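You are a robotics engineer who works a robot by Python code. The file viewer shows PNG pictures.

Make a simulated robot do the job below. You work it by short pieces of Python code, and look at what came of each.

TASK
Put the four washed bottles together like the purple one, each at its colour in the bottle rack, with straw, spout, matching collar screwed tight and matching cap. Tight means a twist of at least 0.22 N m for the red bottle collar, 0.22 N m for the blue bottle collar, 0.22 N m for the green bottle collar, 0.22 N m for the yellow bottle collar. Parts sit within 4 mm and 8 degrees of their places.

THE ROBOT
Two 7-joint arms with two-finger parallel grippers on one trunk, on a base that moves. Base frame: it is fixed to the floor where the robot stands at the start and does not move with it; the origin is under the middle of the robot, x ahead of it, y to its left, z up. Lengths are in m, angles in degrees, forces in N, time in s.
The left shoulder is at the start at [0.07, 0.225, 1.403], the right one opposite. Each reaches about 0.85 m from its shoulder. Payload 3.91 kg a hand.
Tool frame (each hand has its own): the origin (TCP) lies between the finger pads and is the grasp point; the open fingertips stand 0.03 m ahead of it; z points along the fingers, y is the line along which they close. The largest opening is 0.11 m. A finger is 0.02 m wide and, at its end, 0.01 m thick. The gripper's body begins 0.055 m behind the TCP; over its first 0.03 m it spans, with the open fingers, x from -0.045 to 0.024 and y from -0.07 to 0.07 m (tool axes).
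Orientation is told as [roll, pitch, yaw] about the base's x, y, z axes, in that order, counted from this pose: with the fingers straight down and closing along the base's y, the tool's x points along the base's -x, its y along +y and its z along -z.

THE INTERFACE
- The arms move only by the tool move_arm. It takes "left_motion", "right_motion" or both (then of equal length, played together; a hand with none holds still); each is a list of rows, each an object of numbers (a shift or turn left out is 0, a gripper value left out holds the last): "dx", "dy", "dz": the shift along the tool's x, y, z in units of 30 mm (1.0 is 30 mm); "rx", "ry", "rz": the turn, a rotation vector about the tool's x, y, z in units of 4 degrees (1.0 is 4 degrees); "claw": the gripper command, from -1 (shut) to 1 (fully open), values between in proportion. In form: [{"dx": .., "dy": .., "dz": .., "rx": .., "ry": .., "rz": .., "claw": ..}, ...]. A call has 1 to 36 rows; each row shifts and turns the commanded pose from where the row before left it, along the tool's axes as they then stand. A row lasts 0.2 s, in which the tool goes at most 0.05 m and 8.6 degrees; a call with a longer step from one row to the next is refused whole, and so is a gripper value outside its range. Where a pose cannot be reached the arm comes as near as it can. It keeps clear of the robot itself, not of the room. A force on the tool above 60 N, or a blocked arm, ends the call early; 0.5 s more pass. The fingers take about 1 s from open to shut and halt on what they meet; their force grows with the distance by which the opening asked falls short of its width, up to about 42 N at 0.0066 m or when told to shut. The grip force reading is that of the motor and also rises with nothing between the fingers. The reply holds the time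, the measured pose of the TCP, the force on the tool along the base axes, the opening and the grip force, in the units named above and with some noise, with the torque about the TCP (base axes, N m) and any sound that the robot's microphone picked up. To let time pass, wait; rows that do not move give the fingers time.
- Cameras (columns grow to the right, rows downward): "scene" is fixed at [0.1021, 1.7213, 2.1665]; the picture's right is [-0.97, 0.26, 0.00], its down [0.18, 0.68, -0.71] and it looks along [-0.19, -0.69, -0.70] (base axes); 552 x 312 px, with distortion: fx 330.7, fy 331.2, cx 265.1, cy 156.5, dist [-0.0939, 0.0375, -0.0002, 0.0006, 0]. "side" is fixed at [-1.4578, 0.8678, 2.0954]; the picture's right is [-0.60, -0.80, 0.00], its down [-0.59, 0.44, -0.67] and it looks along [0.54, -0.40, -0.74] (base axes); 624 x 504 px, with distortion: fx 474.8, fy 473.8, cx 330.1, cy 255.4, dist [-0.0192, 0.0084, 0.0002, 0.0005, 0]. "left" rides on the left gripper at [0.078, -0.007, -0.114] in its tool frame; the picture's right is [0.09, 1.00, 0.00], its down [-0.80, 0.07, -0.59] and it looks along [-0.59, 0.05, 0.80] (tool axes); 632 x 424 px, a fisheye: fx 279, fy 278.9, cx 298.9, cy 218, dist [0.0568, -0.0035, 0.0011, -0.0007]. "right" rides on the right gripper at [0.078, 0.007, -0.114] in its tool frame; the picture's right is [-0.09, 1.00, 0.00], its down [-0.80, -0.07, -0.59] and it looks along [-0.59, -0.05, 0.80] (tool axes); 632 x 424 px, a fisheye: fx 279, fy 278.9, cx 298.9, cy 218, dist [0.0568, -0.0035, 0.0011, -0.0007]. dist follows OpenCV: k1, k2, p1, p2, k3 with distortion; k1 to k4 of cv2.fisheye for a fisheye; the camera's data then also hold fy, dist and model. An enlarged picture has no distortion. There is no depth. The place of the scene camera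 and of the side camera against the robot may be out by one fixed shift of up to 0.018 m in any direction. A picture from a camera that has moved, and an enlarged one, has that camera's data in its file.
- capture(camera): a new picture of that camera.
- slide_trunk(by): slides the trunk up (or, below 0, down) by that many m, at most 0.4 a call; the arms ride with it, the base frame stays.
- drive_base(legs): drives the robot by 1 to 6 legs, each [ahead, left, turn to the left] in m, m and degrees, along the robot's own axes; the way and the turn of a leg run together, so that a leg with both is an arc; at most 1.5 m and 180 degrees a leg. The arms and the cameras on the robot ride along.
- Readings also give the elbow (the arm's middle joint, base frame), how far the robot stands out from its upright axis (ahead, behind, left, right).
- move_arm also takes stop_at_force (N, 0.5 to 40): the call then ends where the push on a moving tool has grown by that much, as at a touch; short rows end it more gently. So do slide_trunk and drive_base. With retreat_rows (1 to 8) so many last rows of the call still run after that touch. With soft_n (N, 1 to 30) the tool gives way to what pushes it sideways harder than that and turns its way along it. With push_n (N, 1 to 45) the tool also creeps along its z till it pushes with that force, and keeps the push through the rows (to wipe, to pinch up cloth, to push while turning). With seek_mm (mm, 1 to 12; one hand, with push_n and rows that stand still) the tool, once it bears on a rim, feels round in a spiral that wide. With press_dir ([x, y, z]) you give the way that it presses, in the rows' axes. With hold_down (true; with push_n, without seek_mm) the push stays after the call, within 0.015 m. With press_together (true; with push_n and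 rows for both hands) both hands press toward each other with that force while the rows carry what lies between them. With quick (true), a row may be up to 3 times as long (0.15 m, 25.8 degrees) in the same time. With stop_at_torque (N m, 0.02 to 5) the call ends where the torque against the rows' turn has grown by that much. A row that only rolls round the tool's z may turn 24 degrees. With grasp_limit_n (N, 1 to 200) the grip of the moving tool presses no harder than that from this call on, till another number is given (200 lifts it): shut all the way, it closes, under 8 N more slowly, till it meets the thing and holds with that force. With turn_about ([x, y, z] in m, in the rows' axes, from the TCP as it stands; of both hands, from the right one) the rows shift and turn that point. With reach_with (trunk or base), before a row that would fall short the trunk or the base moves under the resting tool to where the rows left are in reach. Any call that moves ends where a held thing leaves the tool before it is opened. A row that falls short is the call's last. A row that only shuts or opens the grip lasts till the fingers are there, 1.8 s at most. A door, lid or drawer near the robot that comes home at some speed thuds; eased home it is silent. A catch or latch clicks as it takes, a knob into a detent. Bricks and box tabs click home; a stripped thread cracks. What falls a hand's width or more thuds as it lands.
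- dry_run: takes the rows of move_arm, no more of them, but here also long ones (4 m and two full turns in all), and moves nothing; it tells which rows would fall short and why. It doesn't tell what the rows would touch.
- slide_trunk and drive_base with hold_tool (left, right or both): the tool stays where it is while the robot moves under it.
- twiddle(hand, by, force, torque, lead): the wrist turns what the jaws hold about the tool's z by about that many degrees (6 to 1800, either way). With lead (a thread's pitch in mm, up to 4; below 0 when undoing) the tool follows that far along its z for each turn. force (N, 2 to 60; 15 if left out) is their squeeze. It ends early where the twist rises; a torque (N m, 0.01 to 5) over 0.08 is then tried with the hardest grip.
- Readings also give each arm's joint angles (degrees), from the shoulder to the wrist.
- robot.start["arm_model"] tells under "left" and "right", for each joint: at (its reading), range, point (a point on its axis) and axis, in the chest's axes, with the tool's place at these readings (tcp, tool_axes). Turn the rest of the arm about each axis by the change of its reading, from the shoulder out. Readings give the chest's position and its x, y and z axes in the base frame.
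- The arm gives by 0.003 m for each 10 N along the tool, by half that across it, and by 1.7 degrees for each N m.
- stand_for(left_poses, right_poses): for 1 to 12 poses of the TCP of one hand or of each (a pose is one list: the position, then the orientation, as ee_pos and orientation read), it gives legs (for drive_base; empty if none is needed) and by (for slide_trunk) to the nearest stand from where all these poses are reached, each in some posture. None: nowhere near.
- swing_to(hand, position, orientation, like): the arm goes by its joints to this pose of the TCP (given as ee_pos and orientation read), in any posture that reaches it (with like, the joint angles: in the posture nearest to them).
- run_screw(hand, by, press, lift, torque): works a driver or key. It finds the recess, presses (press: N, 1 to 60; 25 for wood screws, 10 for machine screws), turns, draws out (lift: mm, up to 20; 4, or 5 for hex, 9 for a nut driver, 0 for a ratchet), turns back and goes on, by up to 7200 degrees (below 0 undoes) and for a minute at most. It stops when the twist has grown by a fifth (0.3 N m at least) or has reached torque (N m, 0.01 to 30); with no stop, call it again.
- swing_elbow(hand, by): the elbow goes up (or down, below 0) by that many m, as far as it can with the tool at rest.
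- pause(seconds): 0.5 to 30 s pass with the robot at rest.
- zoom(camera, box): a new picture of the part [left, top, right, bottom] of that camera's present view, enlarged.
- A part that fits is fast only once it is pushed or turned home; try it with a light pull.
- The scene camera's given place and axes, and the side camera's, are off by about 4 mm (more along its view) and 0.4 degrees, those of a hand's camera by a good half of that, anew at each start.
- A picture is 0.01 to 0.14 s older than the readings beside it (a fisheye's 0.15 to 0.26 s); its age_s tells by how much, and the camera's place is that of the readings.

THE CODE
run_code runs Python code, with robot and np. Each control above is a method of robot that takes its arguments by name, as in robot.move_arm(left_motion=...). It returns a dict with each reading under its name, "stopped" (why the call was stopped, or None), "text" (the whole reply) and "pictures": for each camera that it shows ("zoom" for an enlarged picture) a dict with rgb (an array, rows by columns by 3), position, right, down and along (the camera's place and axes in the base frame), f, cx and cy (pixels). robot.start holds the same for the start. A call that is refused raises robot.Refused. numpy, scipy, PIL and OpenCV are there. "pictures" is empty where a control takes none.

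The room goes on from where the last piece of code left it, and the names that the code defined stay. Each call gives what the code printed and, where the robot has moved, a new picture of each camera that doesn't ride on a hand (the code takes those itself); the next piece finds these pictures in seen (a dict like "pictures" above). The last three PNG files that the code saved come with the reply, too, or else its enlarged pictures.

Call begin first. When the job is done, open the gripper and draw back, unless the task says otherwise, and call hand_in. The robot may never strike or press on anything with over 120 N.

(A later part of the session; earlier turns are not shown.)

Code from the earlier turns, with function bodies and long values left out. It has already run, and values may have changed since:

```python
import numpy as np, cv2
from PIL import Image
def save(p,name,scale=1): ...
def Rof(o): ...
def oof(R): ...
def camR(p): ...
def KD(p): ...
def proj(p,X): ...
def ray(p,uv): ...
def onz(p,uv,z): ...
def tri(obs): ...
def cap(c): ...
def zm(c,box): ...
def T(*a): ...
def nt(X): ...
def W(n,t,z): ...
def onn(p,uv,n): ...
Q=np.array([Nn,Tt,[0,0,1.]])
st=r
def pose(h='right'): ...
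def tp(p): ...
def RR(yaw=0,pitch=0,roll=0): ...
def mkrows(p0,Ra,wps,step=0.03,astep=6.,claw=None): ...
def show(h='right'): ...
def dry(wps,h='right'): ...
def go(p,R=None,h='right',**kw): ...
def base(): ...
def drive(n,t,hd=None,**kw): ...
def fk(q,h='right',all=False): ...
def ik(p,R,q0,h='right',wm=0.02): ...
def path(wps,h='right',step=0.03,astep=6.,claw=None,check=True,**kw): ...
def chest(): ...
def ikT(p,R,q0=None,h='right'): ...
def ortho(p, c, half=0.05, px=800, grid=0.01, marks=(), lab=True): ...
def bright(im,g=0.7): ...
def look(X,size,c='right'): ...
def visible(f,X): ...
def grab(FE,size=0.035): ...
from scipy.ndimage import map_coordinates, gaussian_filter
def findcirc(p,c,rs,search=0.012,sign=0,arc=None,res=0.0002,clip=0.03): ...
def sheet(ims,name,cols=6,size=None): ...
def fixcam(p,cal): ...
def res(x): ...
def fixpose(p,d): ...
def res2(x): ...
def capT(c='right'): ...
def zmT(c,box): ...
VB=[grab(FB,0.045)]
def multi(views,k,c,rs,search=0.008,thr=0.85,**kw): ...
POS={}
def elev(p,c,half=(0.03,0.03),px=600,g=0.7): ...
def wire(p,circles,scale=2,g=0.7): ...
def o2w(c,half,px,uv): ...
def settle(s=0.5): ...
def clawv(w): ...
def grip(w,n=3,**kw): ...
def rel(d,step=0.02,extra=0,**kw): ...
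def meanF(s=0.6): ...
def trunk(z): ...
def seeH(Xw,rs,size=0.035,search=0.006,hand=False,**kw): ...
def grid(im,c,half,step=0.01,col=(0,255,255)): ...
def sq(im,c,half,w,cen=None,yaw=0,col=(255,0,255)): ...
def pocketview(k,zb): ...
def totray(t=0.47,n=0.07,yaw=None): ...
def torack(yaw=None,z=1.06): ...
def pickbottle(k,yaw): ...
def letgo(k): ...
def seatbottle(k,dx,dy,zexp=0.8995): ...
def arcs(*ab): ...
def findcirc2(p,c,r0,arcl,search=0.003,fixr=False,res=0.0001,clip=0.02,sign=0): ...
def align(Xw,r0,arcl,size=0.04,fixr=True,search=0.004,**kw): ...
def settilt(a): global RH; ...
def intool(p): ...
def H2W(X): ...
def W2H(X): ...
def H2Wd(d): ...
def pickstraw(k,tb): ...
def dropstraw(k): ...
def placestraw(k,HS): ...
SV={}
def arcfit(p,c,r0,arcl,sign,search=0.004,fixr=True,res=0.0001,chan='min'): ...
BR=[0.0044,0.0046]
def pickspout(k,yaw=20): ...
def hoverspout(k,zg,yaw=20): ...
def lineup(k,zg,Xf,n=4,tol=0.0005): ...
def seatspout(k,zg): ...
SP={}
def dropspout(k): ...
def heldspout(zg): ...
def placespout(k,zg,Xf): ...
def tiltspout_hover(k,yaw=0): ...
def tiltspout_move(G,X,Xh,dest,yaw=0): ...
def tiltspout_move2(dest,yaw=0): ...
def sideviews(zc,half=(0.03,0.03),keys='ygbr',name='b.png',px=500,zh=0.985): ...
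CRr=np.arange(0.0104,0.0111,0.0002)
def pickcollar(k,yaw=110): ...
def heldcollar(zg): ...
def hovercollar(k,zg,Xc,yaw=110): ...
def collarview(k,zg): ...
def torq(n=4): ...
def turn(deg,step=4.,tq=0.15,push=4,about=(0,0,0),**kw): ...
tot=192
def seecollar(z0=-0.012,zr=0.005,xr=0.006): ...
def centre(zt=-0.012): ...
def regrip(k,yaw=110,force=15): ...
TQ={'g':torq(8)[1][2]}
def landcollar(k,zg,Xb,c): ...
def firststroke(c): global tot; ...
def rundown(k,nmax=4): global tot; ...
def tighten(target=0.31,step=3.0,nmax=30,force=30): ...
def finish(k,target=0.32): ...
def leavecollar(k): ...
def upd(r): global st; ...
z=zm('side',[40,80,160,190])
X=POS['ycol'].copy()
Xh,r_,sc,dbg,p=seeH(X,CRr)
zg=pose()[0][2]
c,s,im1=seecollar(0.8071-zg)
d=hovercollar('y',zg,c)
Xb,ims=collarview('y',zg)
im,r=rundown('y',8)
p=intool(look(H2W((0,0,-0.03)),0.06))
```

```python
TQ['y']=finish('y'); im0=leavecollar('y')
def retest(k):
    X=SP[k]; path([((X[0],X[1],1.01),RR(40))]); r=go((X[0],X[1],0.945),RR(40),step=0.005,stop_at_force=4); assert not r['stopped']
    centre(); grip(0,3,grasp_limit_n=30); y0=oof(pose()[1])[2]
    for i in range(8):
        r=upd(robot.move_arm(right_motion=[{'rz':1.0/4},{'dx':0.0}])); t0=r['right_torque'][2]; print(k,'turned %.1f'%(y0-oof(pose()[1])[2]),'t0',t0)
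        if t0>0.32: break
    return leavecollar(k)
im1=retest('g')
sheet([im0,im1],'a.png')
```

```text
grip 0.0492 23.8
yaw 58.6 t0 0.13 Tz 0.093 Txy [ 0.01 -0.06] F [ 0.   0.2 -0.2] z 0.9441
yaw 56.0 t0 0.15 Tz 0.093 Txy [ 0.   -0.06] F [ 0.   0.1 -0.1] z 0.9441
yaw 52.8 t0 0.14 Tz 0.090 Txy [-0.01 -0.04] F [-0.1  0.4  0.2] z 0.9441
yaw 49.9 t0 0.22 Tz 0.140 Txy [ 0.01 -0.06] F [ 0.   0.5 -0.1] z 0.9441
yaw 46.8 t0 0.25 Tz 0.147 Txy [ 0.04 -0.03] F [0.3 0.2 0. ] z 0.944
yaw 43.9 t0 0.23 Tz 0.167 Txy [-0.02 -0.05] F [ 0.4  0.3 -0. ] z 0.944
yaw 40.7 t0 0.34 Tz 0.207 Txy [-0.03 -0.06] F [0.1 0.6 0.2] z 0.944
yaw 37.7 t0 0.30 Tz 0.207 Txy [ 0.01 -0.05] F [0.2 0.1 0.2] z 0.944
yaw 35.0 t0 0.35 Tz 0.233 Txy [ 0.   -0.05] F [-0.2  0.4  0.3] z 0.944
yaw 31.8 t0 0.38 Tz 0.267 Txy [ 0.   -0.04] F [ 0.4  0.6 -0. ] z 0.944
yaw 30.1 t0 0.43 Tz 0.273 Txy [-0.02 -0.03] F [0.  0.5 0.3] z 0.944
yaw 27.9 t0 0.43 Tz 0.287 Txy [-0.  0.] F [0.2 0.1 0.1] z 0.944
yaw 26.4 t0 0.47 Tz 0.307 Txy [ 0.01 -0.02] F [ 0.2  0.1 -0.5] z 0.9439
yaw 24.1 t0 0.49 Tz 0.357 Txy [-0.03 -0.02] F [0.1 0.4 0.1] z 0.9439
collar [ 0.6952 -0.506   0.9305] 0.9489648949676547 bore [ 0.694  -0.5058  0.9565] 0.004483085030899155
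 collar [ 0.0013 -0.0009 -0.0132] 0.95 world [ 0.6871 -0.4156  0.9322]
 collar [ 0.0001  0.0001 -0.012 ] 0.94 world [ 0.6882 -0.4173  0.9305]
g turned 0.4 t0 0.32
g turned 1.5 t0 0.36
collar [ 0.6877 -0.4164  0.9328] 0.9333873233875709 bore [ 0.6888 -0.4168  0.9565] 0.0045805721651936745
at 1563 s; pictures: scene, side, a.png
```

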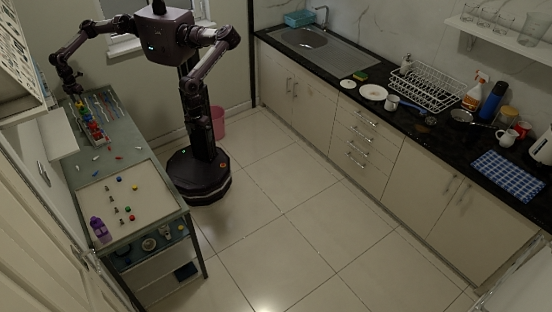

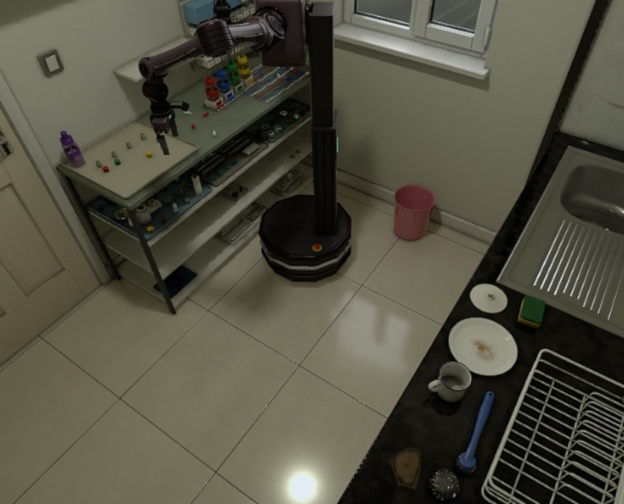

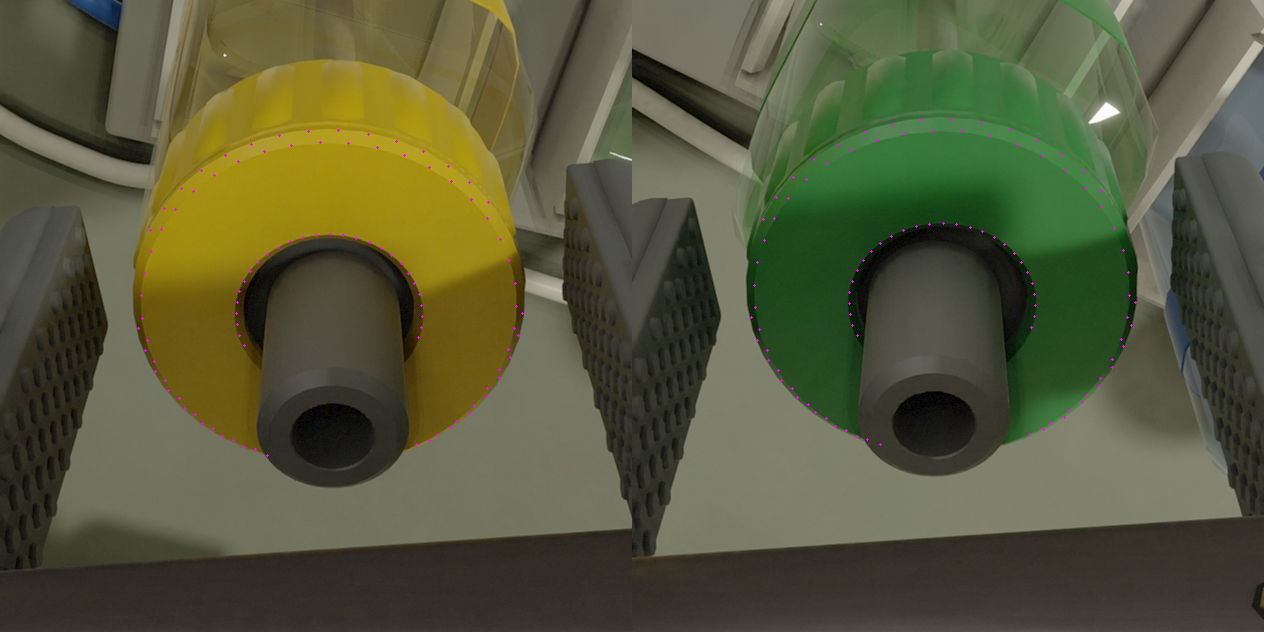

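```python
def edgefit(p,rings,c0,xr=0.004,zr=0.0,slope=0.55):
    g=gaussian_filter(np.log(p['rgb'].astype(float)+8),(1.2,1.2,0)); gy,gx=np.gradient(g,axis=(0,1))
    P=[];N=[]
    for r_,dz,arcl in rings:
        a=np.radians(np.concatenate([np.arange(u,v,3.) for u,v in arcl])); P.append(np.c_[r_*np.cos(a),r_*np.sin(a),np.full(len(a),dz)]); N.append(np.c_[np.cos(a),np.sin(a),0*a])
    P=np.vstack(P);N=np.vstack(N);A=camR(p);c0=np.array(c0,float)
    def pr(X): c=(X-p['position'])@A.T; return c[...,:2]/c[...,2:]*p['f']+[p['cx'],p['cy']]
    Tn=np.c_[-N[:,1],N[:,0],N[:,2]]; t=pr(P+c0+Tn*1e-4)-pr(P+c0); t/=np.linalg.norm(t,axis=1)[:,None]; nx,ny=t[:,1],-t[:,0]; H_,W_=g.shape[:2]
    def score(C):
        uv=pr(P[None]+C[:,None,:]); u=np.clip(np.round(uv[...,0]).astype(int),0,W_-1); v=np.clip(np.round(uv[...,1]).astype(int),0,H_-1)
        G=gx[v,u]*nx[None,:,None]+gy[v,u]*ny[None,:,None]
        return np.tanh(np.sqrt((G**2).mean(-1))/0.03).mean(1)
    def gridc(c,a,b,s,sz):
        xs=np.arange(-a,a+1e-9,s); zs=np.arange(-b,b+1e-9,sz); X,Y,Z=np.meshgrid(xs,xs,zs)
        C=np.c_[X.ravel(),Y.ravel(),Z.ravel()]; C[:,0]-=C[:,2]*slope; return C+c
    C=gridc(c0,xr,zr,0.0002,0.001); s=np.concatenate([score(C[i:i+2000]) for i in range(0,len(C),2000)]); c=C[s.argmax()]
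    C=gridc(c,0.0004,min(zr,0.001),0.0001,0.0002); s=score(C); c=C[s.argmax()]
    im=bright(p['rgb'],0.6)
    for u in pr(P+c)[::3]: cv2.circle(im,(int(round(u[0])),int(round(u[1]))),1,(255,0,255),-1)
    return c,s.max(),im
CAPR=[(0.0100,0,[(0,360)]),(0.0125,-0.0025,[(50,310)]),(0.0125,-0.0205,[(120,240)])]
def seecap(ch,xr=0.004,zr=0.0):
    p=intool(look(H2W(np.array(ch)-[0,0,0.008]),0.028)); return edgefit(p,CAPR,ch,xr,zr)
def pickcap(k,yaw=20,xr=0.004):
    X=POS[k].copy(); X[2]=0.804; grip(0.04,2)
    path([((X[0]-0.01,X[1],0.97),RR(yaw)),((X[0],X[1],0.92),RR(yaw)),((X[0],X[1],0.862),RR(yaw))],astep=8); settle()
    Xh,s,im0=seecap(W2H(X),xr,0.002); print(Xh,s,H2W(Xh)); assert s>0.55
    r=rel(H2Wd([Xh[0],Xh[1]-0.0003,0])+[0,0,0.8175-pose()[0][2]],step=0.005,stop_at_force=4); assert not r['stopped']
    for i in range(3):
        settle(); Xh,s,im=seecap((0,0,0.804-pose()[0][2]),0.004,0.002); print(Xh,s,H2W(Xh))
        if np.hypot(Xh[0],Xh[1]-0.0003)<0.0008 or i==2: break
        rel(H2Wd([Xh[0],Xh[1]-0.0003,0]))
    grip(0,4,grasp_limit_n=25); show(); print(meanF()); zg=pose()[0][2]; assert 0.021<st['right_grip_width']<0.027
    rel([0,0,0.04]); settle()
    c,s,im=seecap((0,0,0.804-zg),0.003,0.002); print('held',c,s)
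    return c,[im0,im]
totray(0.42,0.07,yaw=20)
cc,ims=pickcap('ycap'); sheet(ims,'a.png')
```

```text
base [ 0.0728  0.4188 31.2   ]
[-0.0004 -0.0001 -0.0581] 0.9120364275902609 [0.6199 0.2603 0.8024]
[-0.0001  0.     -0.0153] 0.9499248588136741 [0.6188 0.2609 0.804 ]
right p [0.6189 0.2603 0.8194] rpy [-0.1  0.2 20.1] F [ 0.1537 -0.1624  0.6   ] w 0.0239 gf 23.1 q [32.3, 61.3, -69.4, 75.8, -52.2, -15.7, 105.0]
[0.1017 0.2503 0.01  ]
held [ 0.0004  0.0002 -0.0148] 0.9727977091017262
at 1579 s; pictures: scene, side, a.png
```

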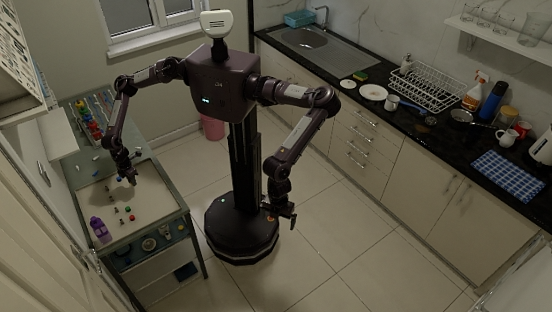

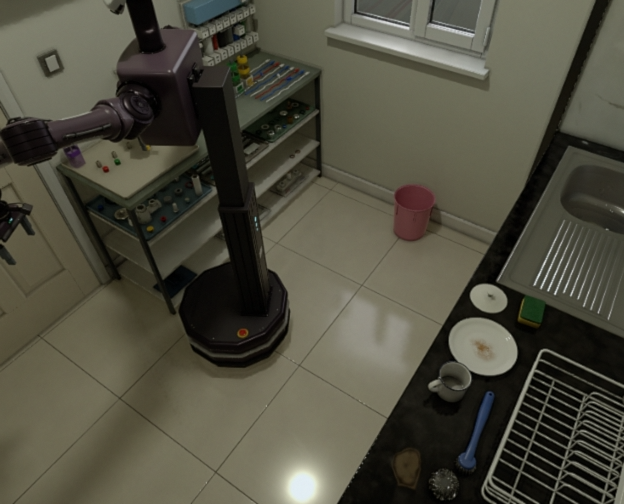

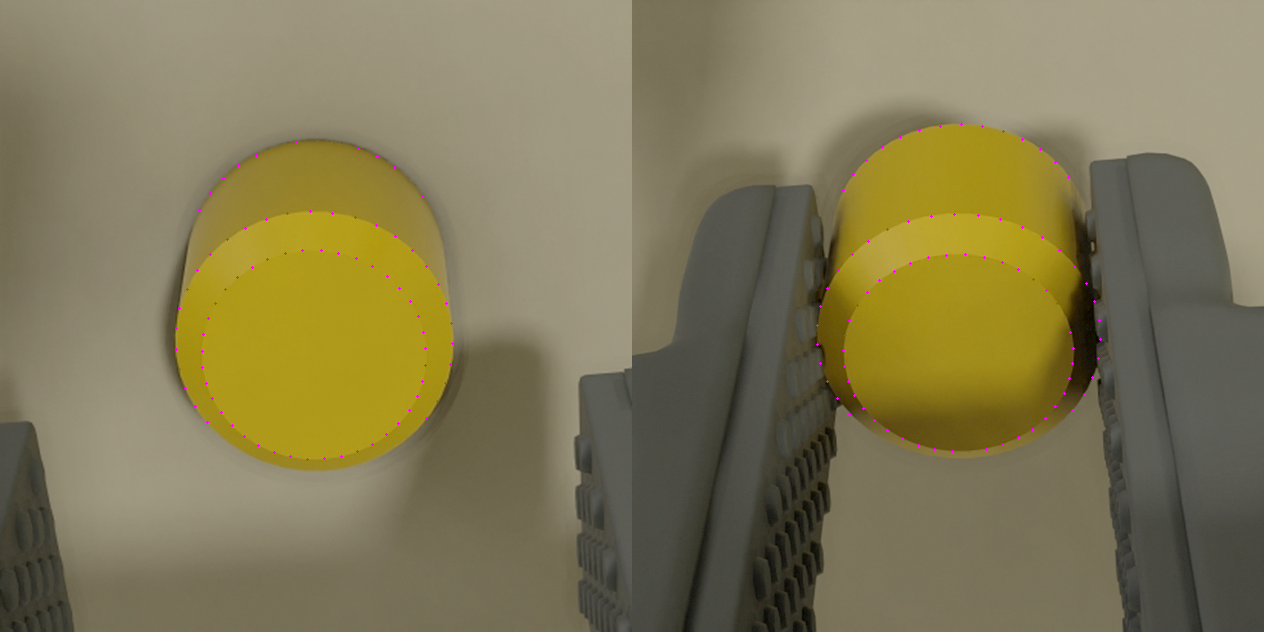

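```python
COLN=[(0.0237,0,[(75,285)]),(0.0247,-0.001,[(100,260)]),(0.0118,0,[(110,250)])]
def hovercap(k,cc,yaw=20):
    torack(yaw,z=1.06); X=SP[k].copy(); X[2]=0.956
    go((X[0],X[1],1.045),RR(yaw)); settle()
    p=intool(look(X-[0,0,0.012],0.036))
    Xb,rb,sc,d0=findcirc(p,W2H(X),BR,0.005,sign=1)
    Xc,s,d1=edgefit(p,COLN,Xb-[0,0,0.024],0.003,0.0); off=Xb-Xc
    print('bore',Xb,rb,sc,H2W(Xb),'collar',Xc,s,'off',off); assert sc>0.9 and s>0.6
    zb=cc[2]-0.0205
    r=rel(H2Wd([Xb[0]-cc[0],Xb[1]-cc[1],Xb[2]-zb+0.004]),step=0.005,stop_at_force=3); assert not r['stopped']
    for i in range(4):
        settle(); c0=W2H(X)-[0,0,0.024]; c0[:2]=cc[:2]-off[:2]
        p=intool(look(H2W(c0),0.036)); Xc,s,d2=edgefit(p,COLN,c0,0.003,0.0); e=(Xc+off-cc)[:2]; print(' err',e*1000,round(s,2),'gap',zb-W2H(X)[2])
        if np.hypot(*e)<0.0005 or i==3: break
        rel(H2Wd([e[0],e[1],0]))
    return e,[d0,d1,d2]
e,ims=hovercap('y',cc); sheet(ims,'a.png',3,600)
```

```text
base [ 0.0946 -0.1983 31.3   ]
bore [ 0.0006  0.0008 -0.0892] 0.004571465576158227 0.9999999966705835 [ 0.6941 -0.5053  0.956 ] collar [ 0.0002  0.0002 -0.1132] 0.8742146221006467 off [0.0004 0.0006 0.024 ]
 err [ 0.2 -0.6] 0.86 gap 0.0045094611418141015
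 err [0.3 0.5] 0.86 gap 0.004499784213063192
 err [0.3 0.5] 0.87 gap 0.00459978268998134
 err [-0.2 -0.7] 0.88 gap 0.0038985727407528023
at 1593 s; pictures: scene, side, a.png
```

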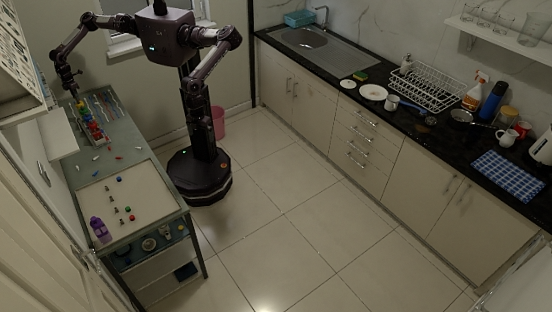

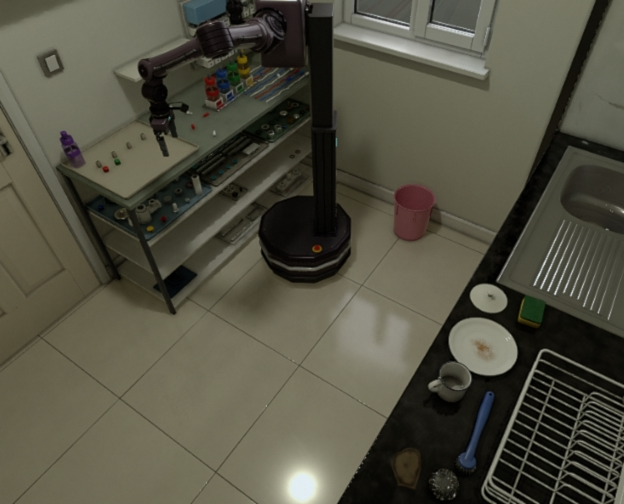

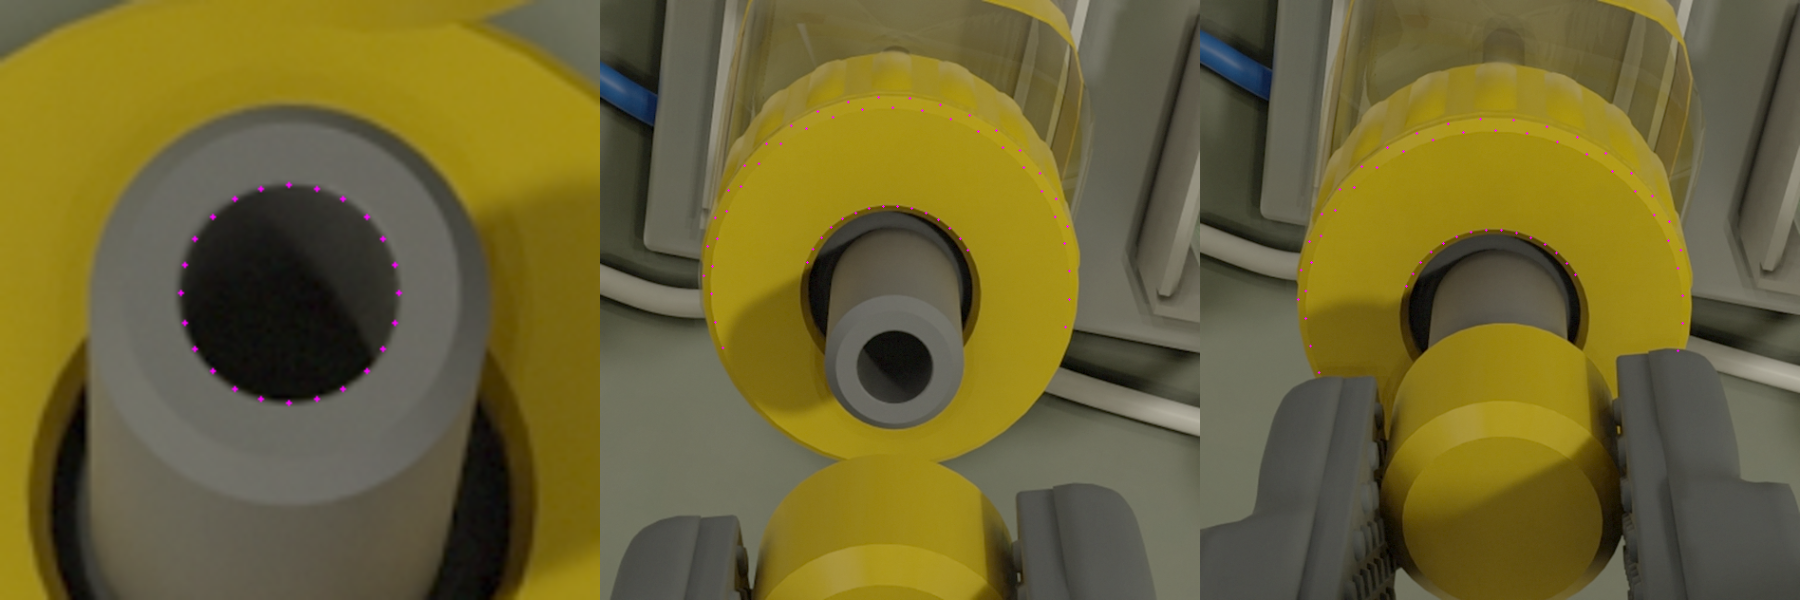

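```python
def captop(): return H2W(cc)[2]
r=rel([0,0,-0.024],step=0.001,stop_at_force=4); show(); print('cap top',captop(),meanF())
for i in range(10):
    r=upd(robot.move_arm(right_motion=[{'dz':0.001/0.03},{'dx':0.0}])); F=Q@np.array(r['right_wrist_force']); print('cap top %.4f'%captop(),F.round(1))
    if F[2]>12: break
c2,s,im=seecap(cc,0.002,0.003); print(c2,s); sheet([im],'a.png')
```

```text
STOPPED: stopped in row 24 (right hand): the force on the tool changed by as much as
LINE heard: snap
right p [ 0.6931 -0.5063  0.9756] rpy [ 0.  -0.3 20.1] F [-1.0596 -0.5721 -0.1   ] w 0.0239 gf 23.0 q [33.7, 86.3, -58.8, 80.5, -64.4, 0.9, 94.4]
cap top 0.9608021401813558 [ 0.3219 -0.6067  0.14  ]
cap top 0.9604 [ 0.9 -0.5  3.8]
cap top 0.9604 [-0.7 -1.1  4.1]
cap top 0.9603 [-0.4 -2.3 10.1]
cap top 0.9603 [ 0.7 -1.9 10.8]
cap top 0.9603 [ 0.6 -1.9 10.3]
cap top 0.9603 [ 0.9 -2.3 13.9]
[ 0.0007  0.0002 -0.0152] 0.9757705748823853
at 1602 s; pictures: scene, side, a.png
```

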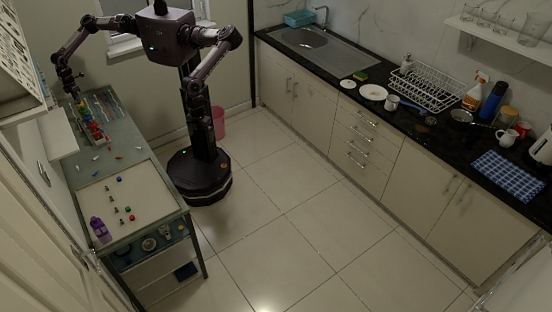

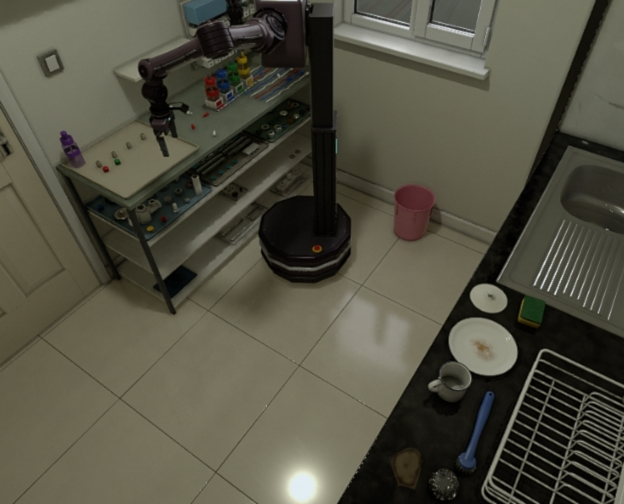

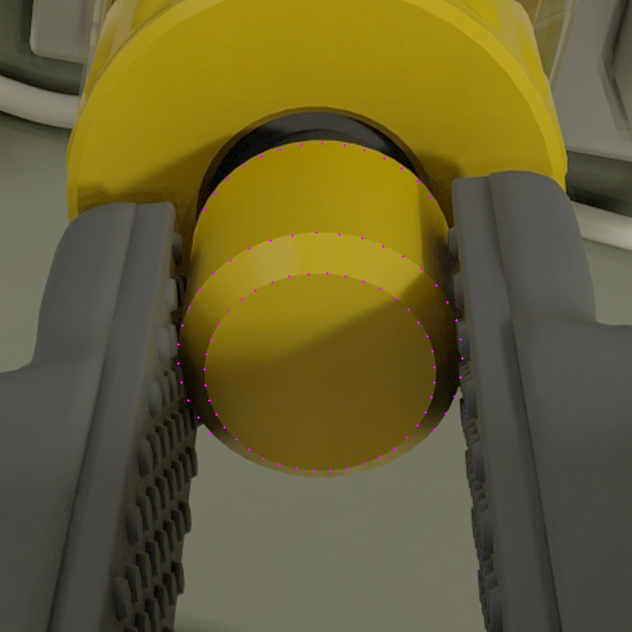

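```python
def releasecap():
    for i in range(8):
        F=Q@np.array(st['right_wrist_force'])
        if F[2]<3: break
        upd(robot.move_arm(right_motion=[{'dz':-0.001/0.03},{'dx':0.0}]))
    grip(0.045,3); rel([0,0,0.05],step=0.01)
def presscap():
    r=rel([0,0,-0.024],step=0.001,stop_at_force=4); snap='snap' in r['text']; print('cap top',captop(),meanF())
    if captop()>0.968: return False
    for i in range(10):
        r=upd(robot.move_arm(right_motion=[{'dz':0.001/0.03},{'dx':0.0}])); snap|='snap' in r['text']; F=Q@np.array(r['right_wrist_force']); print('cap top %.4f'%captop(),F.round(1))
        if F[2]>9: break
    return snap and captop()<0.9635
releasecap()
totray(0.50,0.09,yaw=20)
cc,i1=pickcap('gcap'); e,i2=hovercap('g',cc); assert np.hypot(*e)<0.001
ok=presscap(); print(ok)
if ok: releasecap()
sheet(i1+i2,'a.png',3,500)
```

```text
base [ 0.0919  0.5005 30.3   ]
[ 0.     0.001 -0.059] 0.8788117995363948 [0.6966 0.3797 0.8032]
[-0.0007 -0.0004 -0.014 ] 0.9575739519910478 [0.6962 0.379  0.8028]
[-0.0007 -0.0007 -0.0145] 0.9501155928954423 [0.6963 0.3789 0.8024]
[ 0.0002  0.0008 -0.0142] 0.9578729833418098 [0.6967 0.379  0.8028]
right p [0.6967 0.3785 0.8173] rpy [-0.1 -0.1 20. ] F [0.7006 0.1707 0.6   ] w 0.0236 gf 22.9 q [39.0, 48.7, -65.5, 56.9, -57.8, -16.5, 96.5]
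[-0.1358  0.0069 -0.06  ]
held [ 0.0006  0.0003 -0.0137] 0.9612291216283589
base [ 0.0982 -0.2012 30.4   ]
bore [-0.002  -0.0001 -0.0879] 0.004541084841082002 0.9999999985580147 [ 0.6885 -0.4178  0.956 ] collar [-0.0023  0.0008 -0.1119] 0.8136336423164461 off [ 0.0003 -0.0009  0.024 ]
 err [0.2 0. ] 0.87 gap 0.005001810070917587
STOPPED: stopped in row 24 (right hand): the force on the tool changed by as much as
LINE heard: snap
cap top 0.9604027921304463 [ 0.3616  0.6133 -0.38  ]
cap top 0.9604 [ 0.6 -0.5  1.1]
cap top 0.9603 [0.9 1.3 4.1]
cap top 0.9603 [0.2 0.3 5.7]
cap top 0.9596 [ 1.1 -0.9  8.3]
cap top 0.9595 [ 0.4 -0.5 10.7]
True
at 1654 s; pictures: scene, side, a.png
```

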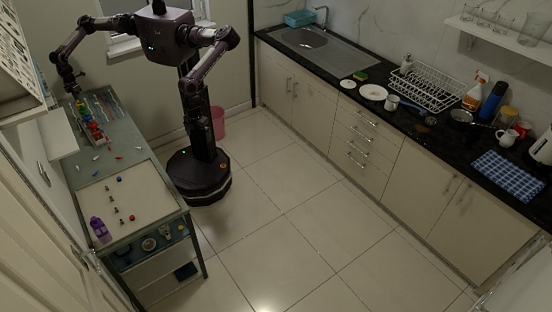

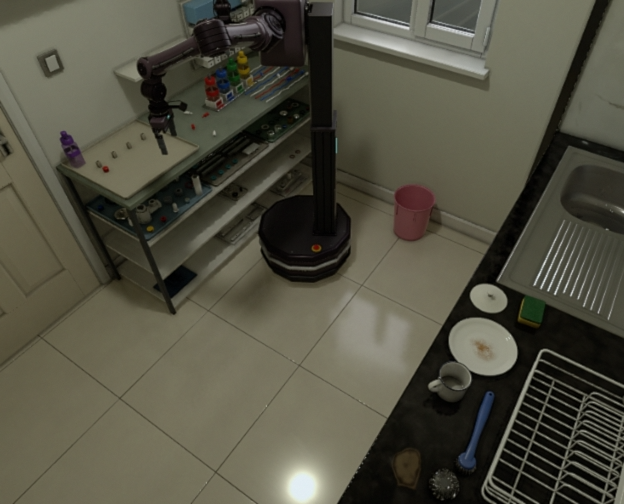

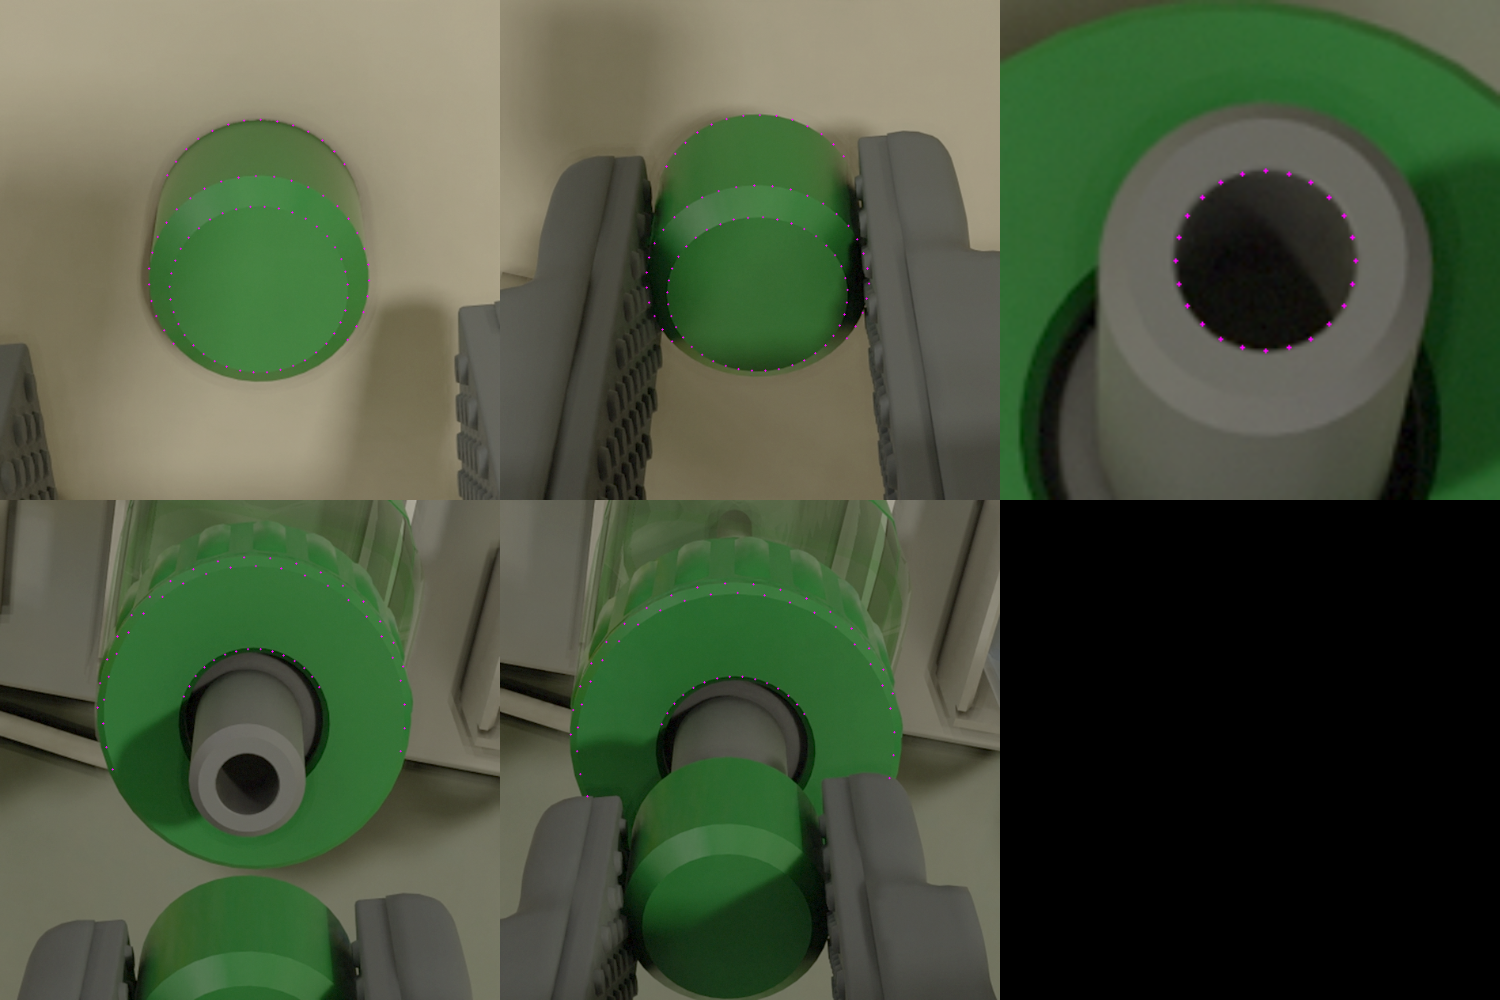

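```python
for i in (2,3):
    c,s,im=edgefit(VB[i]['bcap'],[(0.0100,0,[(0,360)])],(0.671,0.156,0.8035),0.012,0.0); print(c,s)
POS['bcap']=c.copy()
totray(0.33,0.08,yaw=20)
cc,i1=pickcap('bcap',xr=0.006); e,i2=hovercap('b',cc); assert np.hypot(*e)<0.001
ok=presscap(); print(ok)
if ok: releasecap()
sheet(i1+i2,'a.png',3,500)
```

```text
[0.6716 0.1495 0.8035] 0.8190907011729998
[0.6701 0.1487 0.8035] 0.799438768323364
base [ 0.0796  0.3265 30.4   ]
[ 0.0021  0.0004 -0.0586] 0.8770159697282394 [0.6714 0.1492 0.8038]
[-0.0006  0.0002 -0.0136] 0.9574363716491228 [0.6712 0.1505 0.8034]
right p [0.6724 0.1504 0.8172] rpy [ 0.   0.  19.8] F [-0.0428 -0.4101 -0.6   ] w 0.0236 gf 24.2 q [44.2, 57.4, -82.2, 62.6, -50.8, -6.4, 101.6]
[ 0.0717 -0.3879 -0.34  ]
held [-0.      0.0002 -0.0141] 0.9454044350342945
base [ 0.0866 -0.1995 30.    ]
bore [ 0.0025 -0.0007 -0.0906] 0.004565001887052948 0.9999999978449866 [ 0.6816 -0.3268  0.956 ] collar [ 0.0021 -0.0002 -0.1146] 0.8062623623061634 off [ 0.0004 -0.0005  0.024 ]
 err [-0.2  0.7] 0.86 gap 0.003803105581535439
 err [ 0.1 -0.2] 0.86 gap 0.004305115284676461
STOPPED: stopped in row 24 (right hand): the force on the tool changed by as much as
LINE heard: snap
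cap top 0.9584994965146155 [ 0.8029 -0.6009  2.31  ]
cap top 0.9585 [ 1.6 -0.6  2.2]
cap top 0.9585 [ 1.3 -0.   3.5]
cap top 0.9584 [ 0.8 -2.1  6.3]
cap top 0.9584 [ 1.2 -0.1  8.3]
cap top 0.9583 [ 1.6 -2.   9.6]
True
at 1694 s; pictures: scene, side, a.png
```

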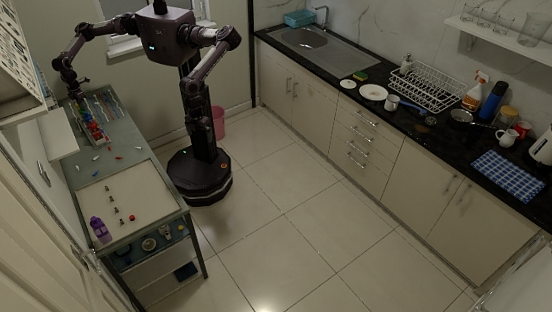

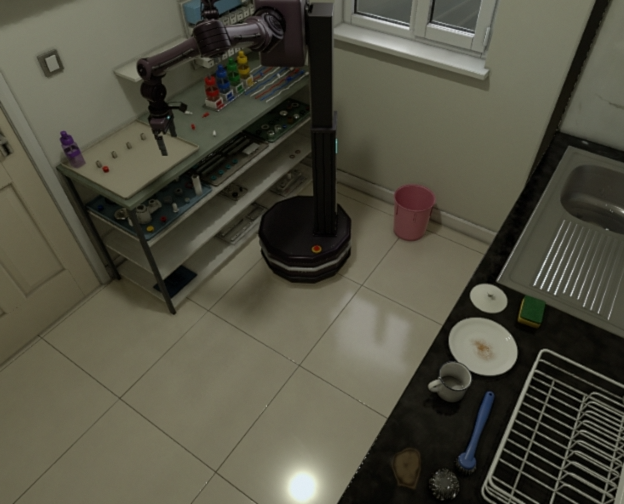

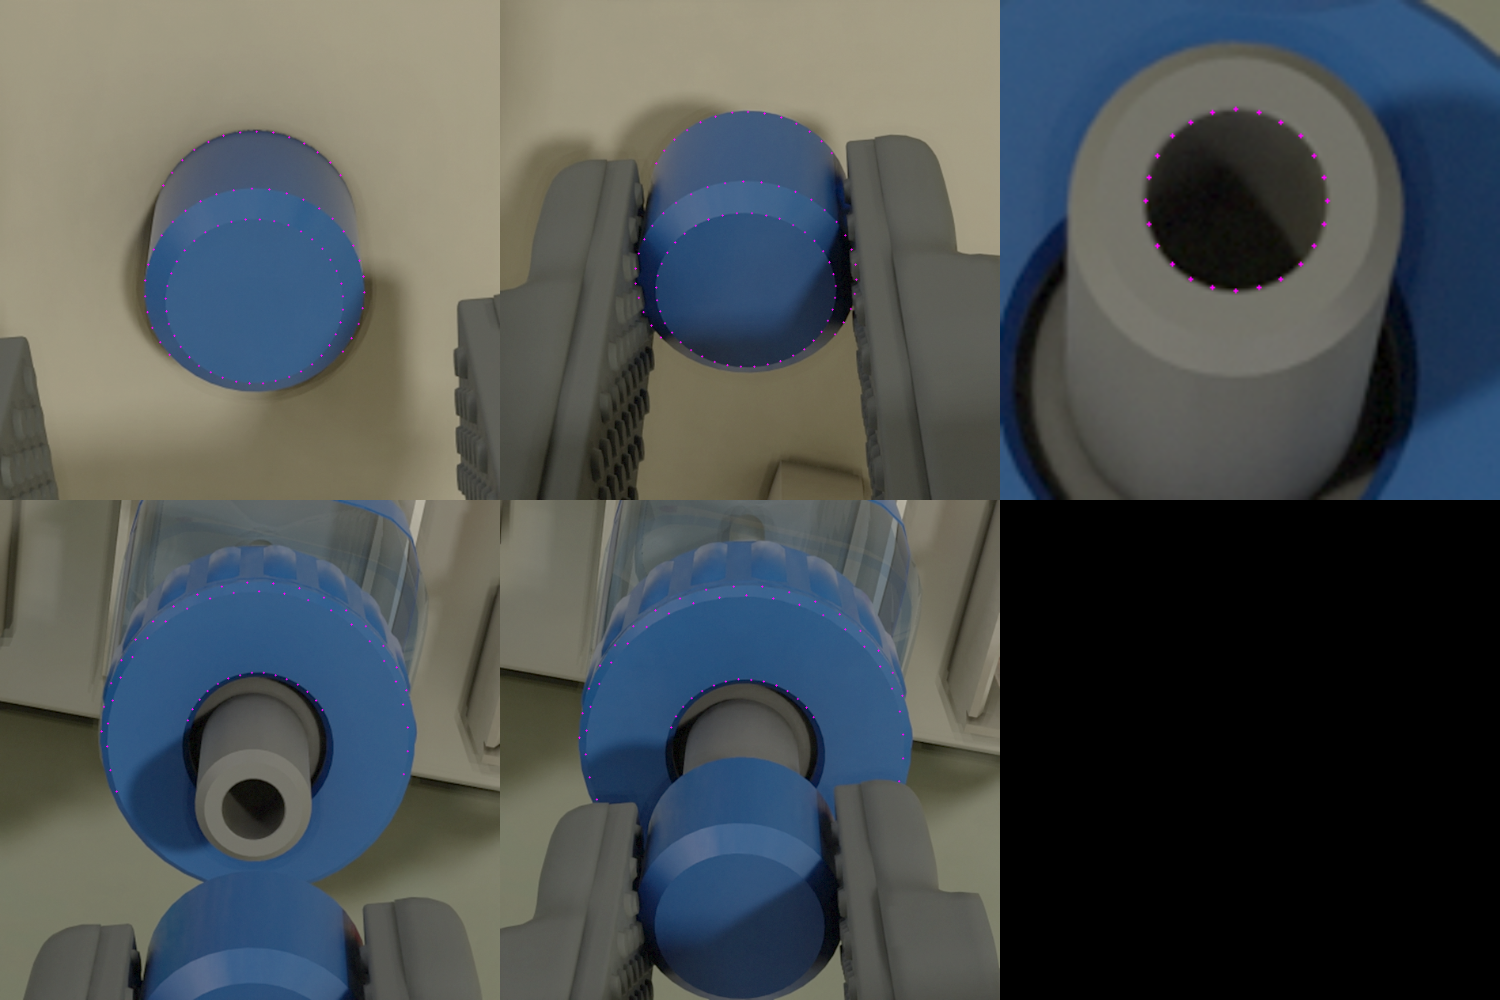

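```python
totray(0.58,0.09,yaw=10); grip(0.11,3)
PX=POS['pcap']
path([((0.70,0.475,1.04),RR(0,-30)),((PX[0]-0.085,PX[1]-0.005,0.985),RR(0,-50))]); settle(); show()
zP=look((PX[0],PX[1],0.92),0.05); eP=elev(zP,(PX[0],PX[1],0.924),(0.04,0.03),420)
cP,s,_=edgefit(zP,CAPR[:2],PX,0.004,0.0,0); print('purple cap',cP,s)
path([((0.72,0.47,1.0),RR(0,-30)),((0.68,0.45,1.0),RR(20))])
cc,i1=pickcap('rcap'); e,i2=hovercap('r',cc); assert np.hypot(*e)<0.001
ok=presscap(); print(ok)
if ok: releasecap()
sheet(i1+i2,'a.png',3,500); sheet([eP],'b.png')
```

```text
base [ 0.0974  0.5823 29.4   ]
right p [0.7588 0.4763 0.9868] rpy [ -0.3 -50.    0.2] F [ 0.4356 -0.265  -0.1   ] w 0.1101 gf 0.0 q [45.9, 73.6, -86.1, 103.0, -4.3, -51.7, 111.1]
purple cap [0.8411 0.4821 0.9552] 0.9504230064606899
[ 0.0007  0.0018 -0.0599] 0.8856843725891528 [0.6969 0.4438 0.803 ]
[ 0.0016  0.0004 -0.0151] 0.9292107336772412 [0.6969 0.4432 0.803 ]
[-0.0003  0.0004 -0.0153] 0.9336735960196088 [0.6974 0.444  0.8034]
right p [0.6979 0.4437 0.8181] rpy [-0.6 -0.1 20.2] F [-0.3161  0.0086  0.8   ] w 0.0239 gf 23.3 q [47.3, 51.4, -83.4, 59.3, -52.9, -8.4, 103.2]
[ 0.0665 -0.3435  1.12  ]
held [-0.0001  0.0002 -0.0155] 0.9278901280502478
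base [ 0.096  -0.2011 29.2   ]
bore [ 0.0002  0.0013 -0.0879] 0.00454154485199008 0.9999999988741629 [ 0.6738 -0.2372  0.956 ] collar [-0.0003  0.0014 -0.1119] 0.8240474916633399 off [ 0.0005 -0.0001  0.024 ]
 err [ 0.6 -0.5] 0.85 gap 0.004099748080536175
 err [-0.4  0.4] 0.86 gap 0.0037999087272590007
 err [-0.1 -0.4] 0.85 gap 0.0034008422981550226
STOPPED: stopped in row 24 (right hand): the force on the tool changed by as much as
LINE heard: snap
cap top 0.9602988664759605 [ 1.1927  0.0022 -0.53  ]
cap top 0.9610 [ 1.7 -0.2  2.3]
cap top 0.9585 [ 1.9 -1.1  5.7]
cap top 0.9585 [ 2.2 -1.   4.7]
cap top 0.9585 [ 1.6 -1.   8.2]
cap top 0.9584 [ 2.4 -1.4 10.2]
True
at 1749 s; pictures: scene, side, a.png, b.png
```

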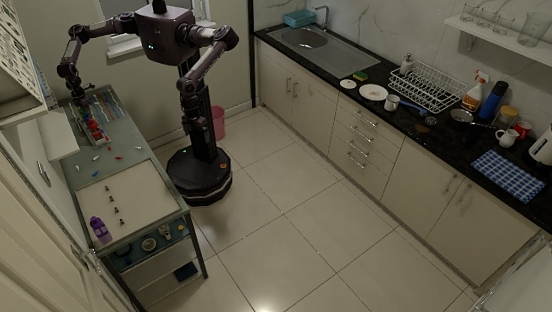

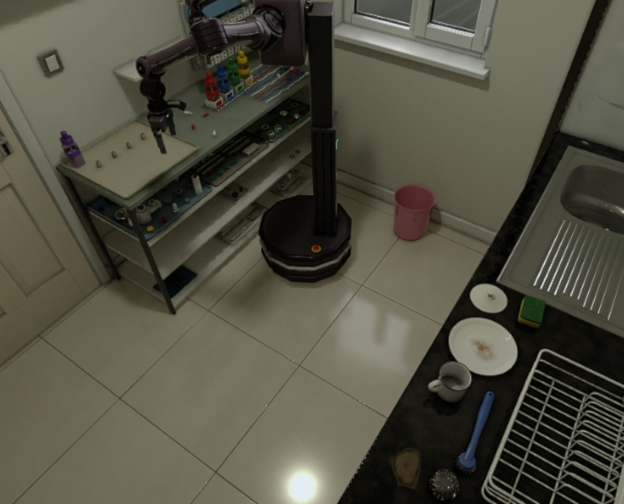

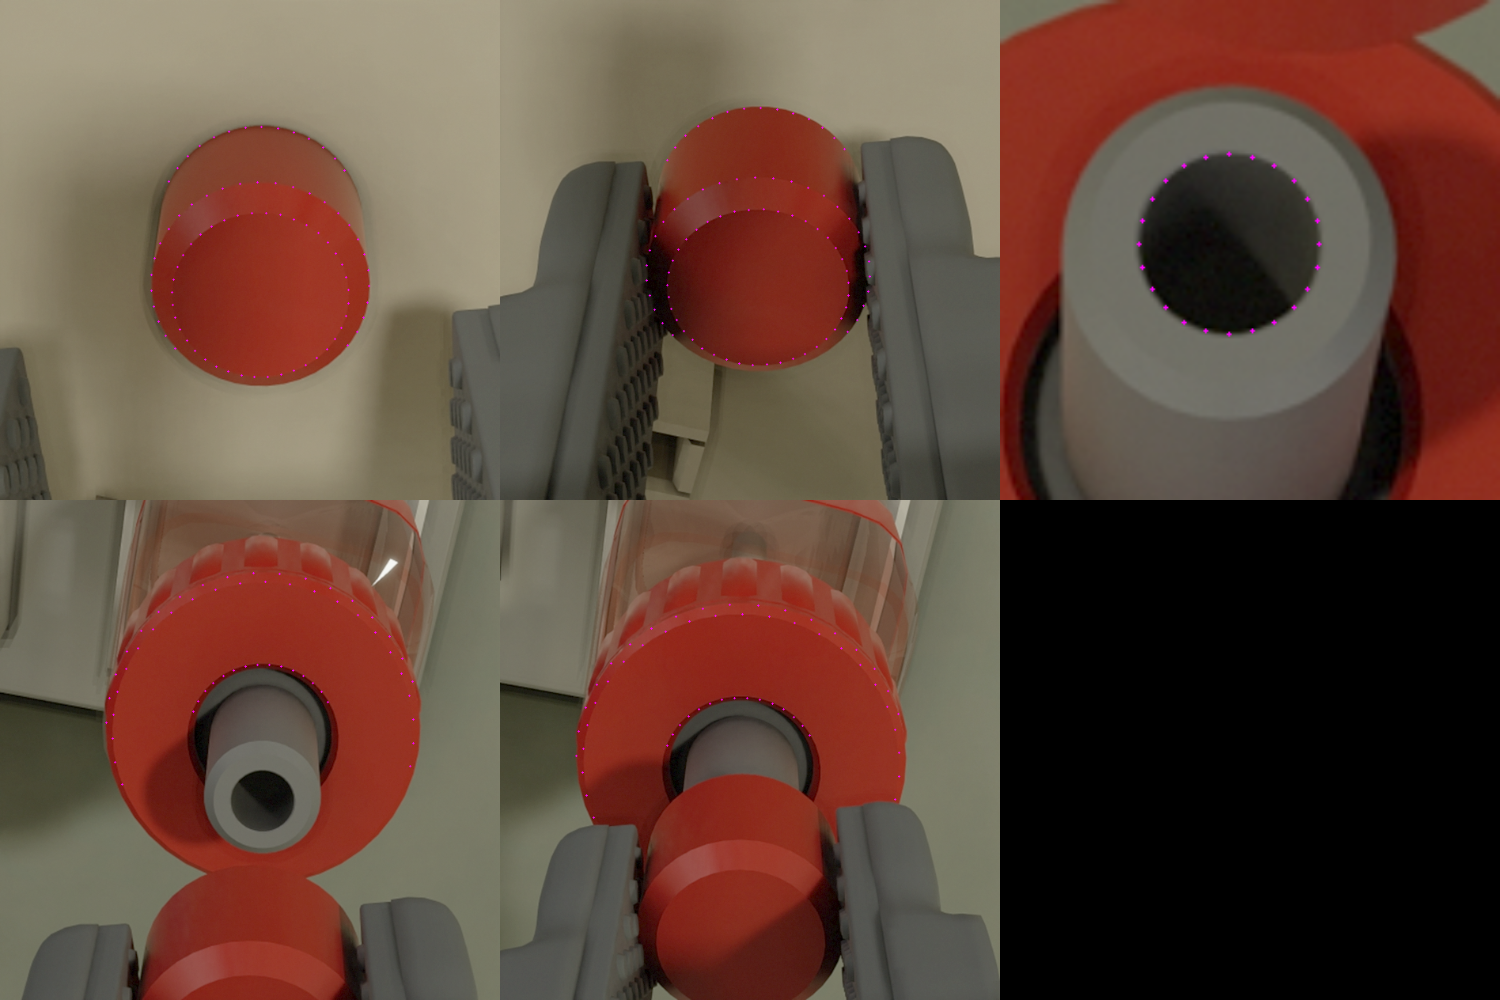

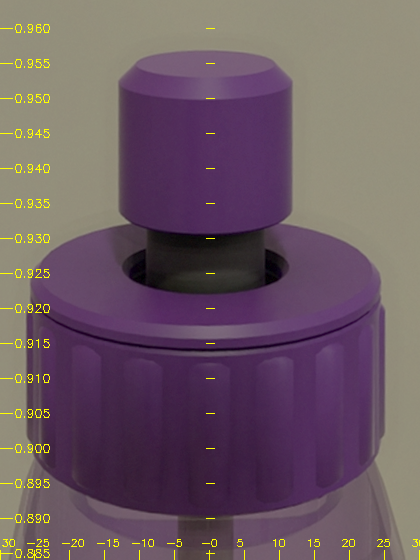

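```python
go((0.62,-0.33,1.05),RR(10)); grip(0.11,3); drive(0.0,-0.20)
ims=[eP]
for k in 'ygbr':
    X=SP[k]; P=(X[0]-0.085,X[1]-0.005,0.991)
    path([((P[0],P[1],1.04),RR(0,-50)),(P,RR(0,-50))] if k=='y' else [(P,RR(0,-50))],astep=8); settle()
    z=look((X[0],X[1],0.926),0.05); SV[k]=z; ims.append(elev(z,(X[0],X[1],0.930),(0.04,0.03),420))
    c,s,_=edgefit(z,CAPR[:2],(X[0],X[1],0.961),0.003,0.003,0); c2,s2,_=edgefit(z,[(0.0237,0,[(60,300)]),(0.0247,-0.001,[(100,260)]),(0.0118,0,[(100,260)])],(c[0],c[1],c[2]-0.029),0.002,0.003,0)
    print(k,'cap',c,round(s,2),'collar',c2,round(s2,2))
sheet(ims,'a.png',3)
path([((0.56,-0.33,1.0),RR(0,-45)),((0.53,-0.37,0.99),RR(0,-35))]); settle()
z=look((0.685,-0.372,0.87),0.18); Image.fromarray(bright(z['rgb'][::-1,::-1])).resize((1264,1264),Image.LANCZOS).save('b.png')
```

```text
base [-0.0038 -0.2005 28.9   ]
OFF by 0.0042 time_s: 1757.3
left_ee_pos: [0.0249, 0.4217, 1.0894]
left_orientation: [-0.1, 0.1, 49.2]
left_wrist_force: [1.0, -0.3, -0.6]
left_torque: [0.02, -0.01, -0.02]
left_grip_width: 0.1098
left_gripper_force: 0.1
left_joint angles: [-43.3, 117.5, 19.6, 100.7, -59.9, 14.5, 119.5]
left_elbow: [-0.1852, 0.26
y cap [ 0.6953 -0.507   0.961 ] 0.95 collar [ 0.694  -0.5077  0.932 ] 0.94
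g cap [ 0.6901 -0.4182  0.962 ] 0.95 collar [ 0.6883 -0.4173  0.933 ] 0.95
b cap [ 0.681  -0.3276  0.961 ] 0.95 collar [ 0.6803 -0.3273  0.9318] 0.93
r cap [ 0.6727 -0.2373  0.962 ] 0.97 collar [ 0.6726 -0.2374  0.933 ] 0.94
at 1766 s; pictures: scene, side, a.png, b.png
```

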